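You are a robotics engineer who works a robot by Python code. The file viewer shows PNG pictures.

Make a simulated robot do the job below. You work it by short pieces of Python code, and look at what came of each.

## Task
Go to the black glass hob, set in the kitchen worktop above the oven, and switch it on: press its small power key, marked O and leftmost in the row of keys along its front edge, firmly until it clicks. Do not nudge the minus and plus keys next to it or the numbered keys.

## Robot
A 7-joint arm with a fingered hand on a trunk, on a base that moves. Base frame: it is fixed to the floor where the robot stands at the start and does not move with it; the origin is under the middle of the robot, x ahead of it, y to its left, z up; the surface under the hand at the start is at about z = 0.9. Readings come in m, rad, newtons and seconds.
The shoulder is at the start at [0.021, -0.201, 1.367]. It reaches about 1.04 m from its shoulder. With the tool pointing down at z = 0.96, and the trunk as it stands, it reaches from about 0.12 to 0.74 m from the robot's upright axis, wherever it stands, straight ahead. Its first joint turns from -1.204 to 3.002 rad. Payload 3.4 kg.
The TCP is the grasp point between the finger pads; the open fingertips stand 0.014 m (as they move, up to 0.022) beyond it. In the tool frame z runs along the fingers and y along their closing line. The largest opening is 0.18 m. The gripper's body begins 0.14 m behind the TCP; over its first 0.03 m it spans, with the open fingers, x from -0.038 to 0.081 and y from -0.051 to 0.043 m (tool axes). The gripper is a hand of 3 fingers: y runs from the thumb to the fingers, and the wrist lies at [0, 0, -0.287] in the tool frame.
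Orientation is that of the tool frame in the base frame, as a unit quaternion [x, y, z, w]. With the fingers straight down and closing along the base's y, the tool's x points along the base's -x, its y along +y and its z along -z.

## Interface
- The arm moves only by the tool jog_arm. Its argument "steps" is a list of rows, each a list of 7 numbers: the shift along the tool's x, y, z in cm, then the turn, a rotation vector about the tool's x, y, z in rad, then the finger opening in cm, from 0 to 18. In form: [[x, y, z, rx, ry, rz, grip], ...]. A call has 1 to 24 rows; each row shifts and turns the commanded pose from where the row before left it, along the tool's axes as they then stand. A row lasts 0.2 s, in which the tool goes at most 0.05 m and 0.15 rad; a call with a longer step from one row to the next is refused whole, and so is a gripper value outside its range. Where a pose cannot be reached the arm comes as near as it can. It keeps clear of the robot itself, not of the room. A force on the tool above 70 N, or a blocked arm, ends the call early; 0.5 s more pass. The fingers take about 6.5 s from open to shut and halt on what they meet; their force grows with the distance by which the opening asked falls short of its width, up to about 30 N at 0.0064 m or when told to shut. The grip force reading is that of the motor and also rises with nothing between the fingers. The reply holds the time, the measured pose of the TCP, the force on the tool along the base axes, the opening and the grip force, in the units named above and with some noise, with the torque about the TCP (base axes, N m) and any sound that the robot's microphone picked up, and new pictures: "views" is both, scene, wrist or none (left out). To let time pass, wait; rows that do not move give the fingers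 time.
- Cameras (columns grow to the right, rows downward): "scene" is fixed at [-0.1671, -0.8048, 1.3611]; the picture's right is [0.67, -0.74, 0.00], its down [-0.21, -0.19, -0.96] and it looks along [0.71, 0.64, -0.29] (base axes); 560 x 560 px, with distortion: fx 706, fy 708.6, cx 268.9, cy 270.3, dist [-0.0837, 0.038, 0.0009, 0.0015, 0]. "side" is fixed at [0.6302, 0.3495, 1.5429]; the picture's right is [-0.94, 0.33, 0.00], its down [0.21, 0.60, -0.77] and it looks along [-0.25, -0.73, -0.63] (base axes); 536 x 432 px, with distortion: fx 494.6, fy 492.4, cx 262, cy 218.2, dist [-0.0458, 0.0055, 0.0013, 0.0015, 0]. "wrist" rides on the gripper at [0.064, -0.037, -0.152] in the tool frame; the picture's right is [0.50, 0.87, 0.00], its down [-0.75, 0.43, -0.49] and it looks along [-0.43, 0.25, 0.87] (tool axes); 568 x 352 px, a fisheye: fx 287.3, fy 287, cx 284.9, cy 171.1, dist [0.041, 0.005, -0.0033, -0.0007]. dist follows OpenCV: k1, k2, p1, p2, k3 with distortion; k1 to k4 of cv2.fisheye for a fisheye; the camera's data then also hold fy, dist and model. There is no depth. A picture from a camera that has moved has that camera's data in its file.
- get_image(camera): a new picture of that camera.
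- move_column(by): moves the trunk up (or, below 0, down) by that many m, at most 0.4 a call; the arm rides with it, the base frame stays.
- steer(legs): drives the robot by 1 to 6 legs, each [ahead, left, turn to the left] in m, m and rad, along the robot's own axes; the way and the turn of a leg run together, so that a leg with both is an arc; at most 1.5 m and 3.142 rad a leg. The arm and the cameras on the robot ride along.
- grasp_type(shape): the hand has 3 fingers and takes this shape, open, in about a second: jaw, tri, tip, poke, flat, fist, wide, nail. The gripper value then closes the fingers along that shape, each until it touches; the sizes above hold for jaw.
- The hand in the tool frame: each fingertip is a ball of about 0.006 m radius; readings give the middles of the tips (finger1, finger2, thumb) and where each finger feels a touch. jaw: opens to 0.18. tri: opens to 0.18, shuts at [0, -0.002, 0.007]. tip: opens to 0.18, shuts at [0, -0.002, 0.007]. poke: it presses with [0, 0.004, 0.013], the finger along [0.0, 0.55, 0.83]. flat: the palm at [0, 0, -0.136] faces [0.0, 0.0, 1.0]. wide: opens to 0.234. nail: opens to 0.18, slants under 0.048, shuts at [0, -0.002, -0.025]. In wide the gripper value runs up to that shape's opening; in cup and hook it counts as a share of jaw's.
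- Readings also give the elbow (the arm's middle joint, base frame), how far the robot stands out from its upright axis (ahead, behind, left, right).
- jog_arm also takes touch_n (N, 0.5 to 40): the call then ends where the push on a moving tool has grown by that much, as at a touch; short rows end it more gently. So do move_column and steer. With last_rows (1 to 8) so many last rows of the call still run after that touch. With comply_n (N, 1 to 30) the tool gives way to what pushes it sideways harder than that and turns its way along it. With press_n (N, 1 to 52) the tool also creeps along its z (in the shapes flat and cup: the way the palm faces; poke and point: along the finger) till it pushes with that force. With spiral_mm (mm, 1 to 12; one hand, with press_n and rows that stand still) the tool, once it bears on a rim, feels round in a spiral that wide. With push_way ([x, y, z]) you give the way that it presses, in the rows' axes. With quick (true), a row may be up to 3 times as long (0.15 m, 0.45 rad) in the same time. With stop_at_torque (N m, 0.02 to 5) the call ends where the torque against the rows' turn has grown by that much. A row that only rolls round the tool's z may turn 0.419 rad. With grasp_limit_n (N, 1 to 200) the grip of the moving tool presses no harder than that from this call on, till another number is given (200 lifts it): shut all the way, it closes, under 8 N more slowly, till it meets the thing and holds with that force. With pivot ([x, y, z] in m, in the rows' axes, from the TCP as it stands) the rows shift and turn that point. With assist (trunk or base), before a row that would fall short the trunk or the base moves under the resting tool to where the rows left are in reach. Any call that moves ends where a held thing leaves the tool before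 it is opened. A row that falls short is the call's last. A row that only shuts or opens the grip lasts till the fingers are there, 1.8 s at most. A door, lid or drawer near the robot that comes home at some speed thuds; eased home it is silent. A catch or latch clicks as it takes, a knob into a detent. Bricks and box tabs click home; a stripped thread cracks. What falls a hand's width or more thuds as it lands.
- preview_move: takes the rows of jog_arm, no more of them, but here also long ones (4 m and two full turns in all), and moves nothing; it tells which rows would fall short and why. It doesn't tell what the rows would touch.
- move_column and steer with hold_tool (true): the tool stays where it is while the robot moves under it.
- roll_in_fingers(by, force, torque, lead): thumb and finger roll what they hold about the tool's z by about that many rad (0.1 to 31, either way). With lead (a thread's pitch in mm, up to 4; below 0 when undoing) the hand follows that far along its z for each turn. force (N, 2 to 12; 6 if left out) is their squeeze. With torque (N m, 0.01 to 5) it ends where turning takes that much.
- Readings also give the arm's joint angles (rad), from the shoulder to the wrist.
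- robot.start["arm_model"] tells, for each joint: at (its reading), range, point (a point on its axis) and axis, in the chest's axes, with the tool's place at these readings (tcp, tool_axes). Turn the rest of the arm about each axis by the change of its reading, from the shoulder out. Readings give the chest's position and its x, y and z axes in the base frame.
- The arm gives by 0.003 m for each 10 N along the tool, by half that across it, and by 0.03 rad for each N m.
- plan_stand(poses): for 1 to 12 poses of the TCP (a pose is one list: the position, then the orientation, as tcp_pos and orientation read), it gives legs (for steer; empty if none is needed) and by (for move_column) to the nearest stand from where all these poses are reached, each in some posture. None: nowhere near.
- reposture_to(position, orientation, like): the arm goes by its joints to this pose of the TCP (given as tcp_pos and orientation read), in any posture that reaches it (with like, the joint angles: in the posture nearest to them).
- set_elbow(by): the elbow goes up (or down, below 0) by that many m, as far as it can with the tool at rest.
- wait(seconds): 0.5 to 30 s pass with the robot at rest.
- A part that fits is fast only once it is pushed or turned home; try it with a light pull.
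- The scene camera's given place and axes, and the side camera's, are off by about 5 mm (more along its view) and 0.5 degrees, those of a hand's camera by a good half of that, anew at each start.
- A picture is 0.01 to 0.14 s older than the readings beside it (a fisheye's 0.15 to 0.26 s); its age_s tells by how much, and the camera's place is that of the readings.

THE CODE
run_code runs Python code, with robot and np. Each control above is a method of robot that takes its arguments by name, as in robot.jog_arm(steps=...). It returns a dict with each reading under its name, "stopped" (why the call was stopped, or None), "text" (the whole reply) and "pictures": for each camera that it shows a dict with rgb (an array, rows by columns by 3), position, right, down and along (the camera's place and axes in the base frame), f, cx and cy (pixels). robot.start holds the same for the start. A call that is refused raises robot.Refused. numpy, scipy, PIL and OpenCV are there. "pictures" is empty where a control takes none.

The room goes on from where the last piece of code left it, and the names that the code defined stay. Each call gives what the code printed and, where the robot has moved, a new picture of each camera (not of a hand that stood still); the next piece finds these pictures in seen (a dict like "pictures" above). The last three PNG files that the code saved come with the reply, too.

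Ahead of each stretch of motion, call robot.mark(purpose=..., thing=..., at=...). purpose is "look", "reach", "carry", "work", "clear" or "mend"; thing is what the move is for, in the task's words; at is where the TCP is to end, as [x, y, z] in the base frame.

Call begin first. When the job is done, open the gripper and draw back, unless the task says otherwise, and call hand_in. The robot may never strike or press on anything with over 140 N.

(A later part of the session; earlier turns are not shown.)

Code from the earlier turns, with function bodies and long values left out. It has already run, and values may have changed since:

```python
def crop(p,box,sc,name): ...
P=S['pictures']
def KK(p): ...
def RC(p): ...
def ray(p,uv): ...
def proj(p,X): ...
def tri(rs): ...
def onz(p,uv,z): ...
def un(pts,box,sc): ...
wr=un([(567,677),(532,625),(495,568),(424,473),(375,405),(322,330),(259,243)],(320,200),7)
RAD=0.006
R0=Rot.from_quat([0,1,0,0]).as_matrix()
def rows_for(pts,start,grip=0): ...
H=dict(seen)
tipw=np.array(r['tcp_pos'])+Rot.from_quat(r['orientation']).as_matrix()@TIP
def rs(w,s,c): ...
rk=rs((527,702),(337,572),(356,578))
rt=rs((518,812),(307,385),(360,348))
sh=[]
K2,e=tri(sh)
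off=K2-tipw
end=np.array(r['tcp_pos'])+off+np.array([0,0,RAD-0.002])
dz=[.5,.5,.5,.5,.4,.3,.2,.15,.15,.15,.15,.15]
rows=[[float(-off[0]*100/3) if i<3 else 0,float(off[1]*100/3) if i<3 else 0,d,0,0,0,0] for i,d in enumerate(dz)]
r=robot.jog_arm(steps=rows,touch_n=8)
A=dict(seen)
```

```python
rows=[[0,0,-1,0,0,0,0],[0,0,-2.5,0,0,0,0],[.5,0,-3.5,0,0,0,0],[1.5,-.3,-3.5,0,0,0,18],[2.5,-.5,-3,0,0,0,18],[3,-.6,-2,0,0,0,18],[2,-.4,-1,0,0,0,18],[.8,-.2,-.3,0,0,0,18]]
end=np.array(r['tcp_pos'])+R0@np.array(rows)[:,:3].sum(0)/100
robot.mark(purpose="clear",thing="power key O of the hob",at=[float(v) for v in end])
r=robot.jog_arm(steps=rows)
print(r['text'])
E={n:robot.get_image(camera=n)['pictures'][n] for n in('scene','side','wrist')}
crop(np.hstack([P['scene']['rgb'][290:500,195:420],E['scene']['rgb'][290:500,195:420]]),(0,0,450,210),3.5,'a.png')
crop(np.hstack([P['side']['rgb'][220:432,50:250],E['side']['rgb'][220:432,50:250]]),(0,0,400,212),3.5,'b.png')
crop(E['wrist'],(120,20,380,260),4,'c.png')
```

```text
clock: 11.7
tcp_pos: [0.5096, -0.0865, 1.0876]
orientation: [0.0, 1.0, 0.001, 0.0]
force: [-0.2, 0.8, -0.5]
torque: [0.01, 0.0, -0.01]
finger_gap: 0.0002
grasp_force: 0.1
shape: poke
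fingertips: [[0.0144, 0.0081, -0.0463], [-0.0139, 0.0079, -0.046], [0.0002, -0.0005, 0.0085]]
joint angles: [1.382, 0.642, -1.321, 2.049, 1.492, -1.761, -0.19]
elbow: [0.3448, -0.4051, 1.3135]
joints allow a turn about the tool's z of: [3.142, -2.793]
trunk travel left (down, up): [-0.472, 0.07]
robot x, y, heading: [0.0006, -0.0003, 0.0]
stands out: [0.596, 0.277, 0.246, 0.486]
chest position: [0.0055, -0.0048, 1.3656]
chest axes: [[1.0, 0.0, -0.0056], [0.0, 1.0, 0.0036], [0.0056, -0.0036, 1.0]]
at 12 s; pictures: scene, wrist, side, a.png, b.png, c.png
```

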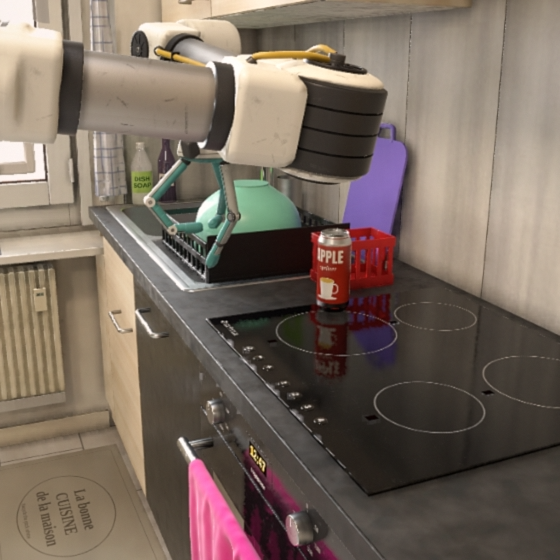

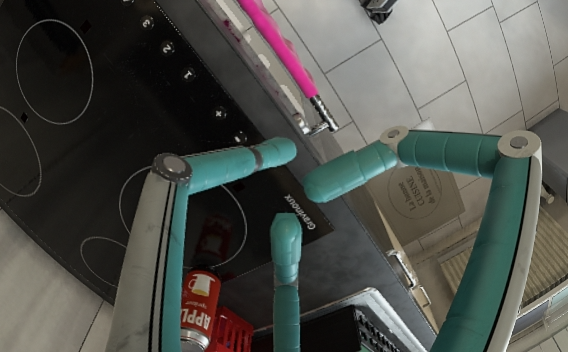

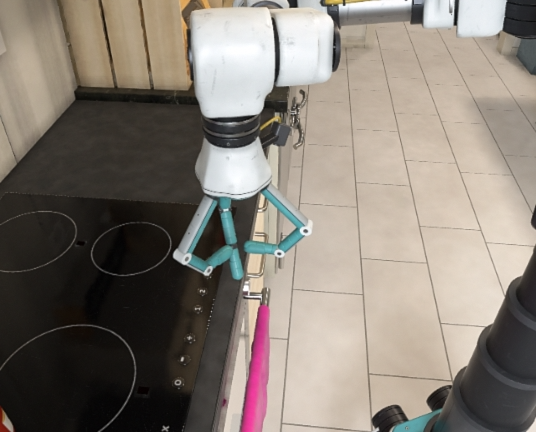

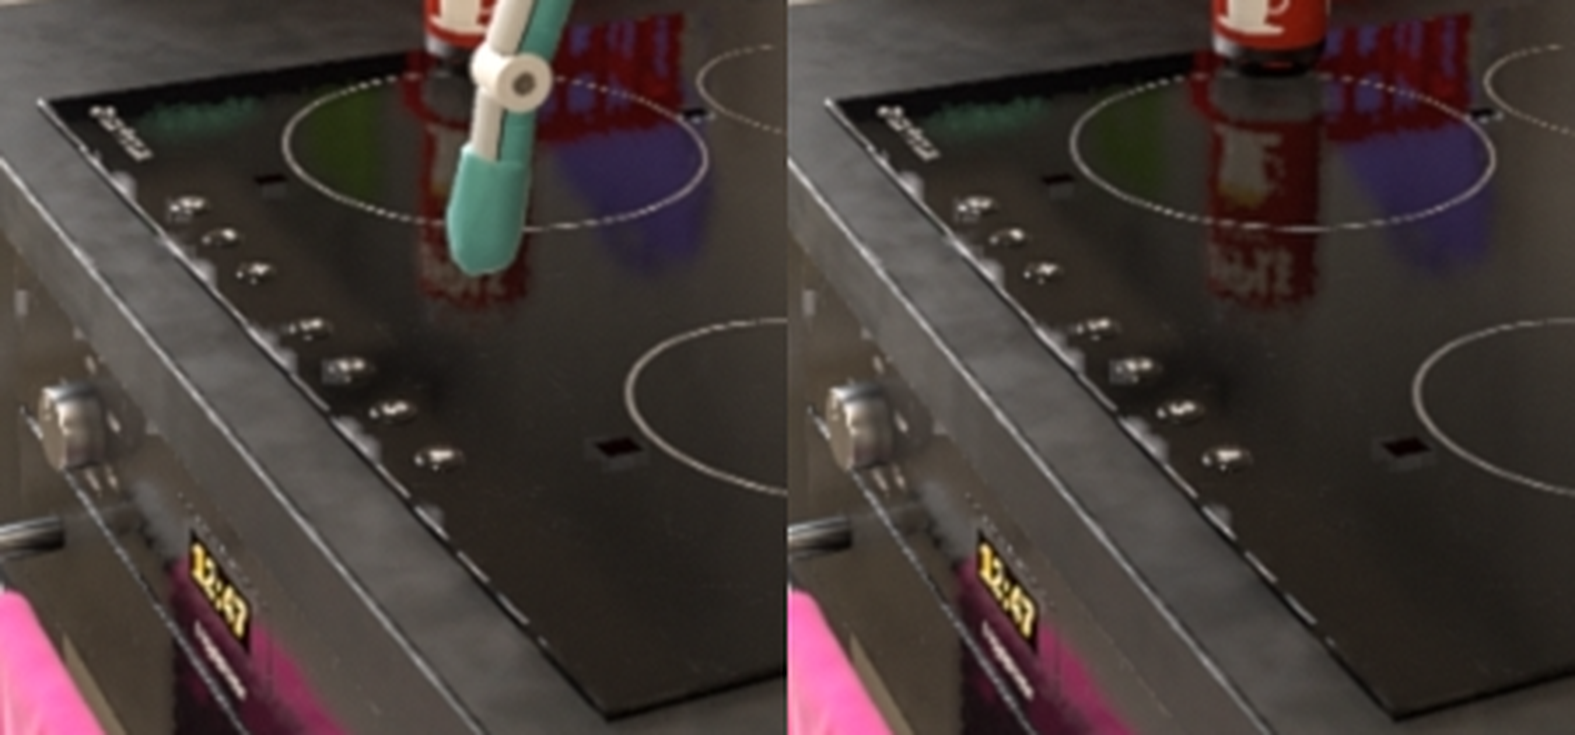

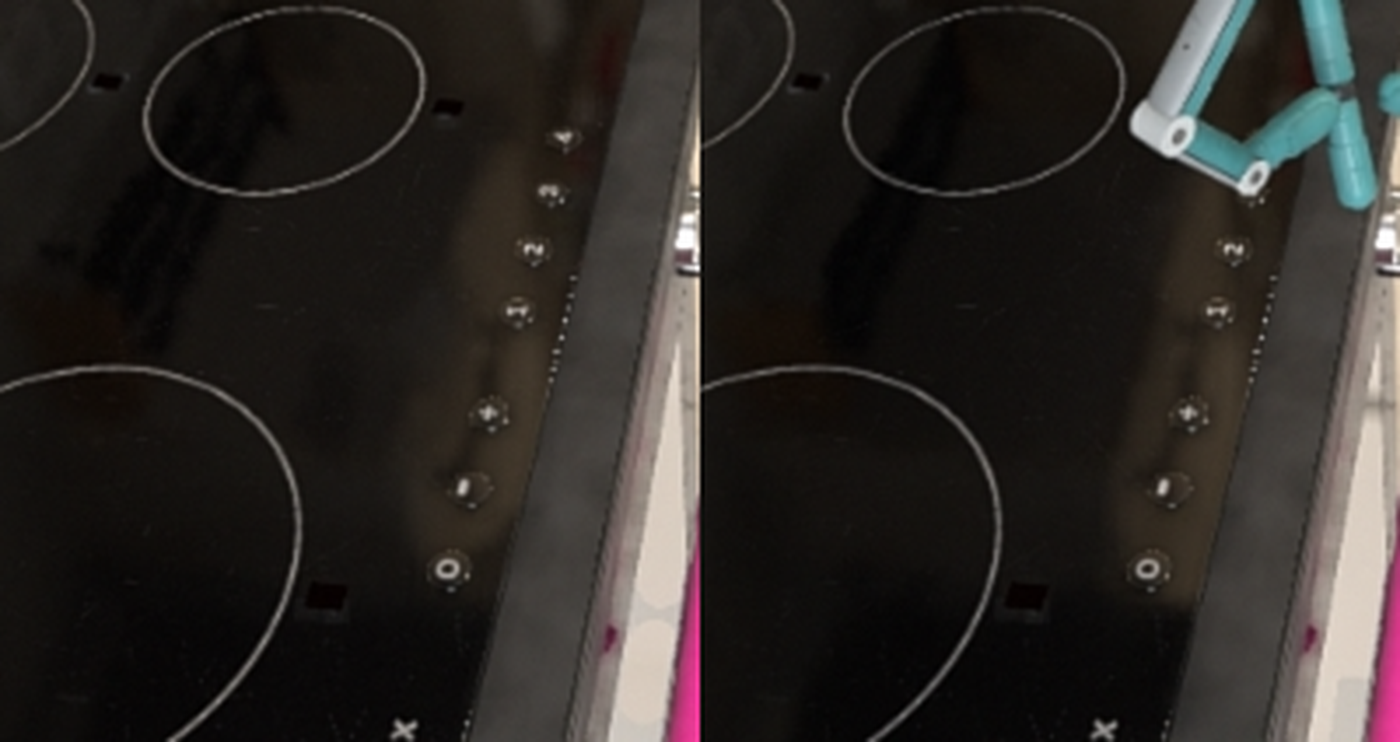

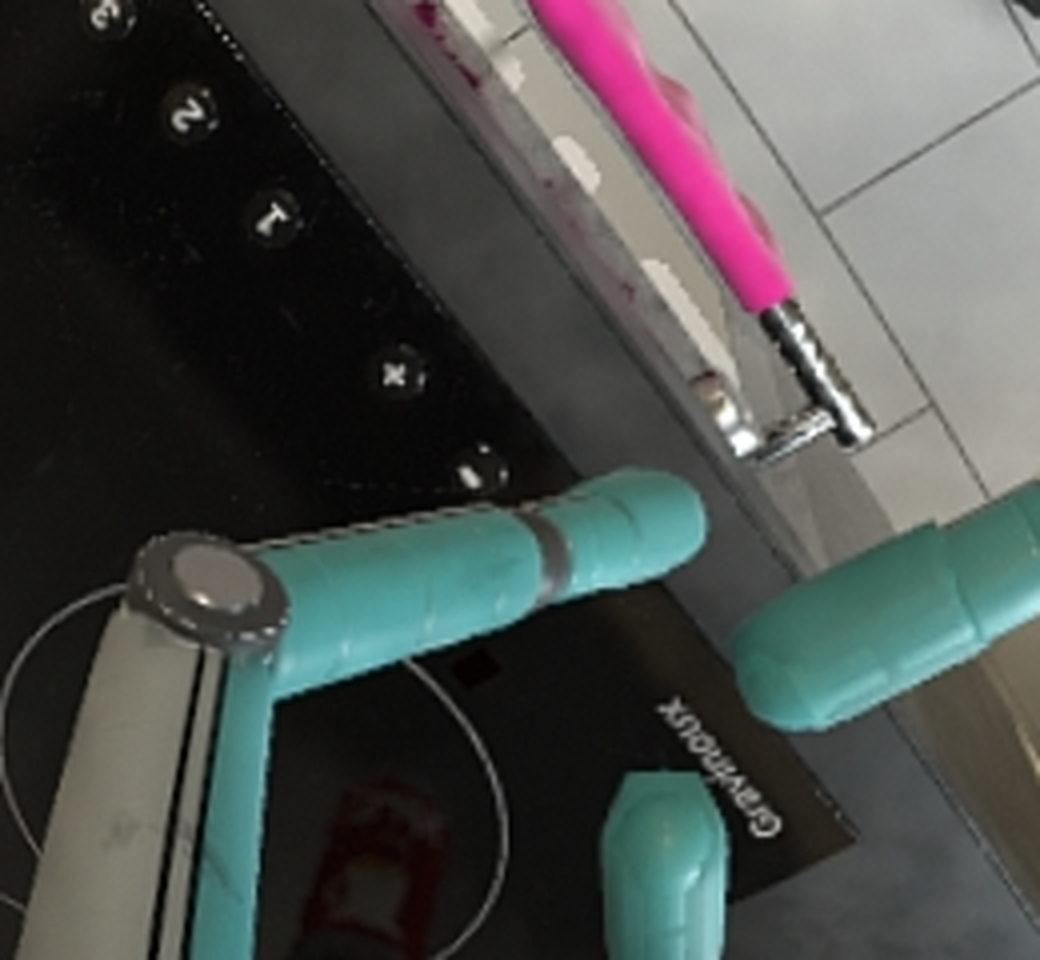

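```python
r=robot.grasp_type(shape='jaw')
print(r['text'])
```

```text
clock: 12.6
tcp_pos: [0.5098, -0.0866, 1.0874]
orientation: [0.0, 1.0, 0.001, 0.0]
force: [-0.2, -0.3, 0.6]
torque: [0.03, 0.0, -0.01]
finger_gap: 0.1768
grasp_force: 0.1
shape: jaw
fingertips: [[0.0793, 0.0461, 0.0079], [-0.0781, 0.0453, 0.0073], [0.0003, -0.096, 0.0081]]
joint angles: [1.382, 0.641, -1.321, 2.047, 1.494, -1.763, -0.192]
elbow: [0.3448, -0.4051, 1.3135]
trunk travel left (down, up): [-0.472, 0.07]
robot x, y, heading: [0.0006, -0.0003, 0.0]
stands out: [0.6, 0.277, 0.246, 0.485]
chest position: [0.0055, -0.0047, 1.3655]
chest axes: [[1.0, 0.0, -0.0056], [0.0, 1.0, 0.0036], [0.0056, -0.0036, 1.0]]
at 13 s; pictures: scene, wrist, side
```

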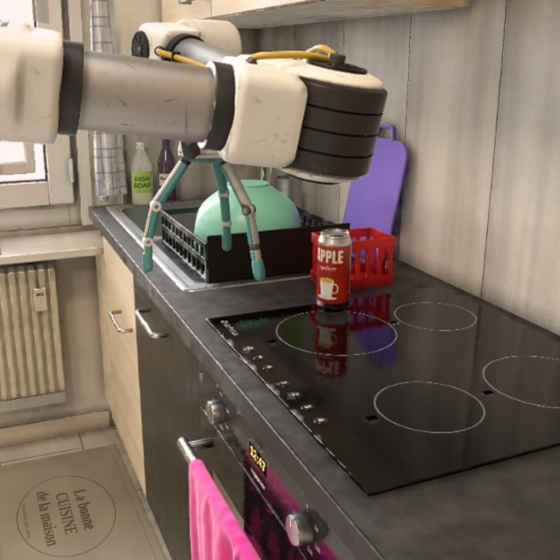

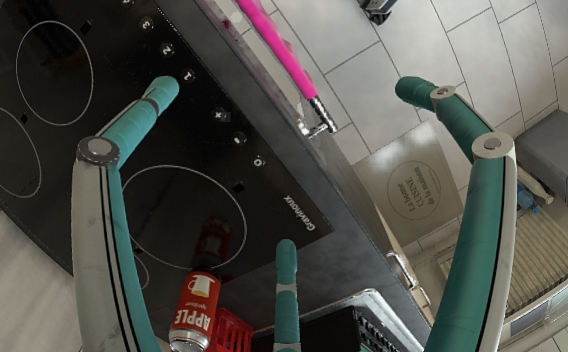

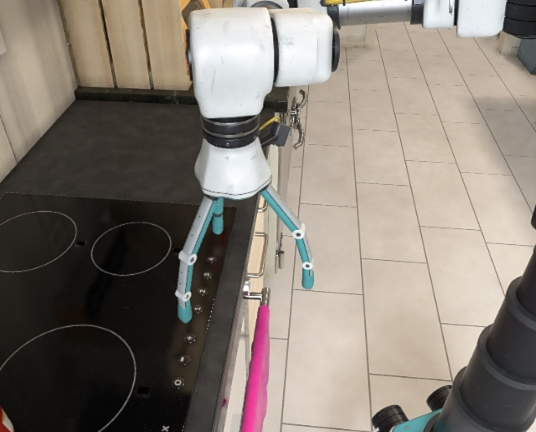

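Request:
hand_in()

```text
Handed in.
```

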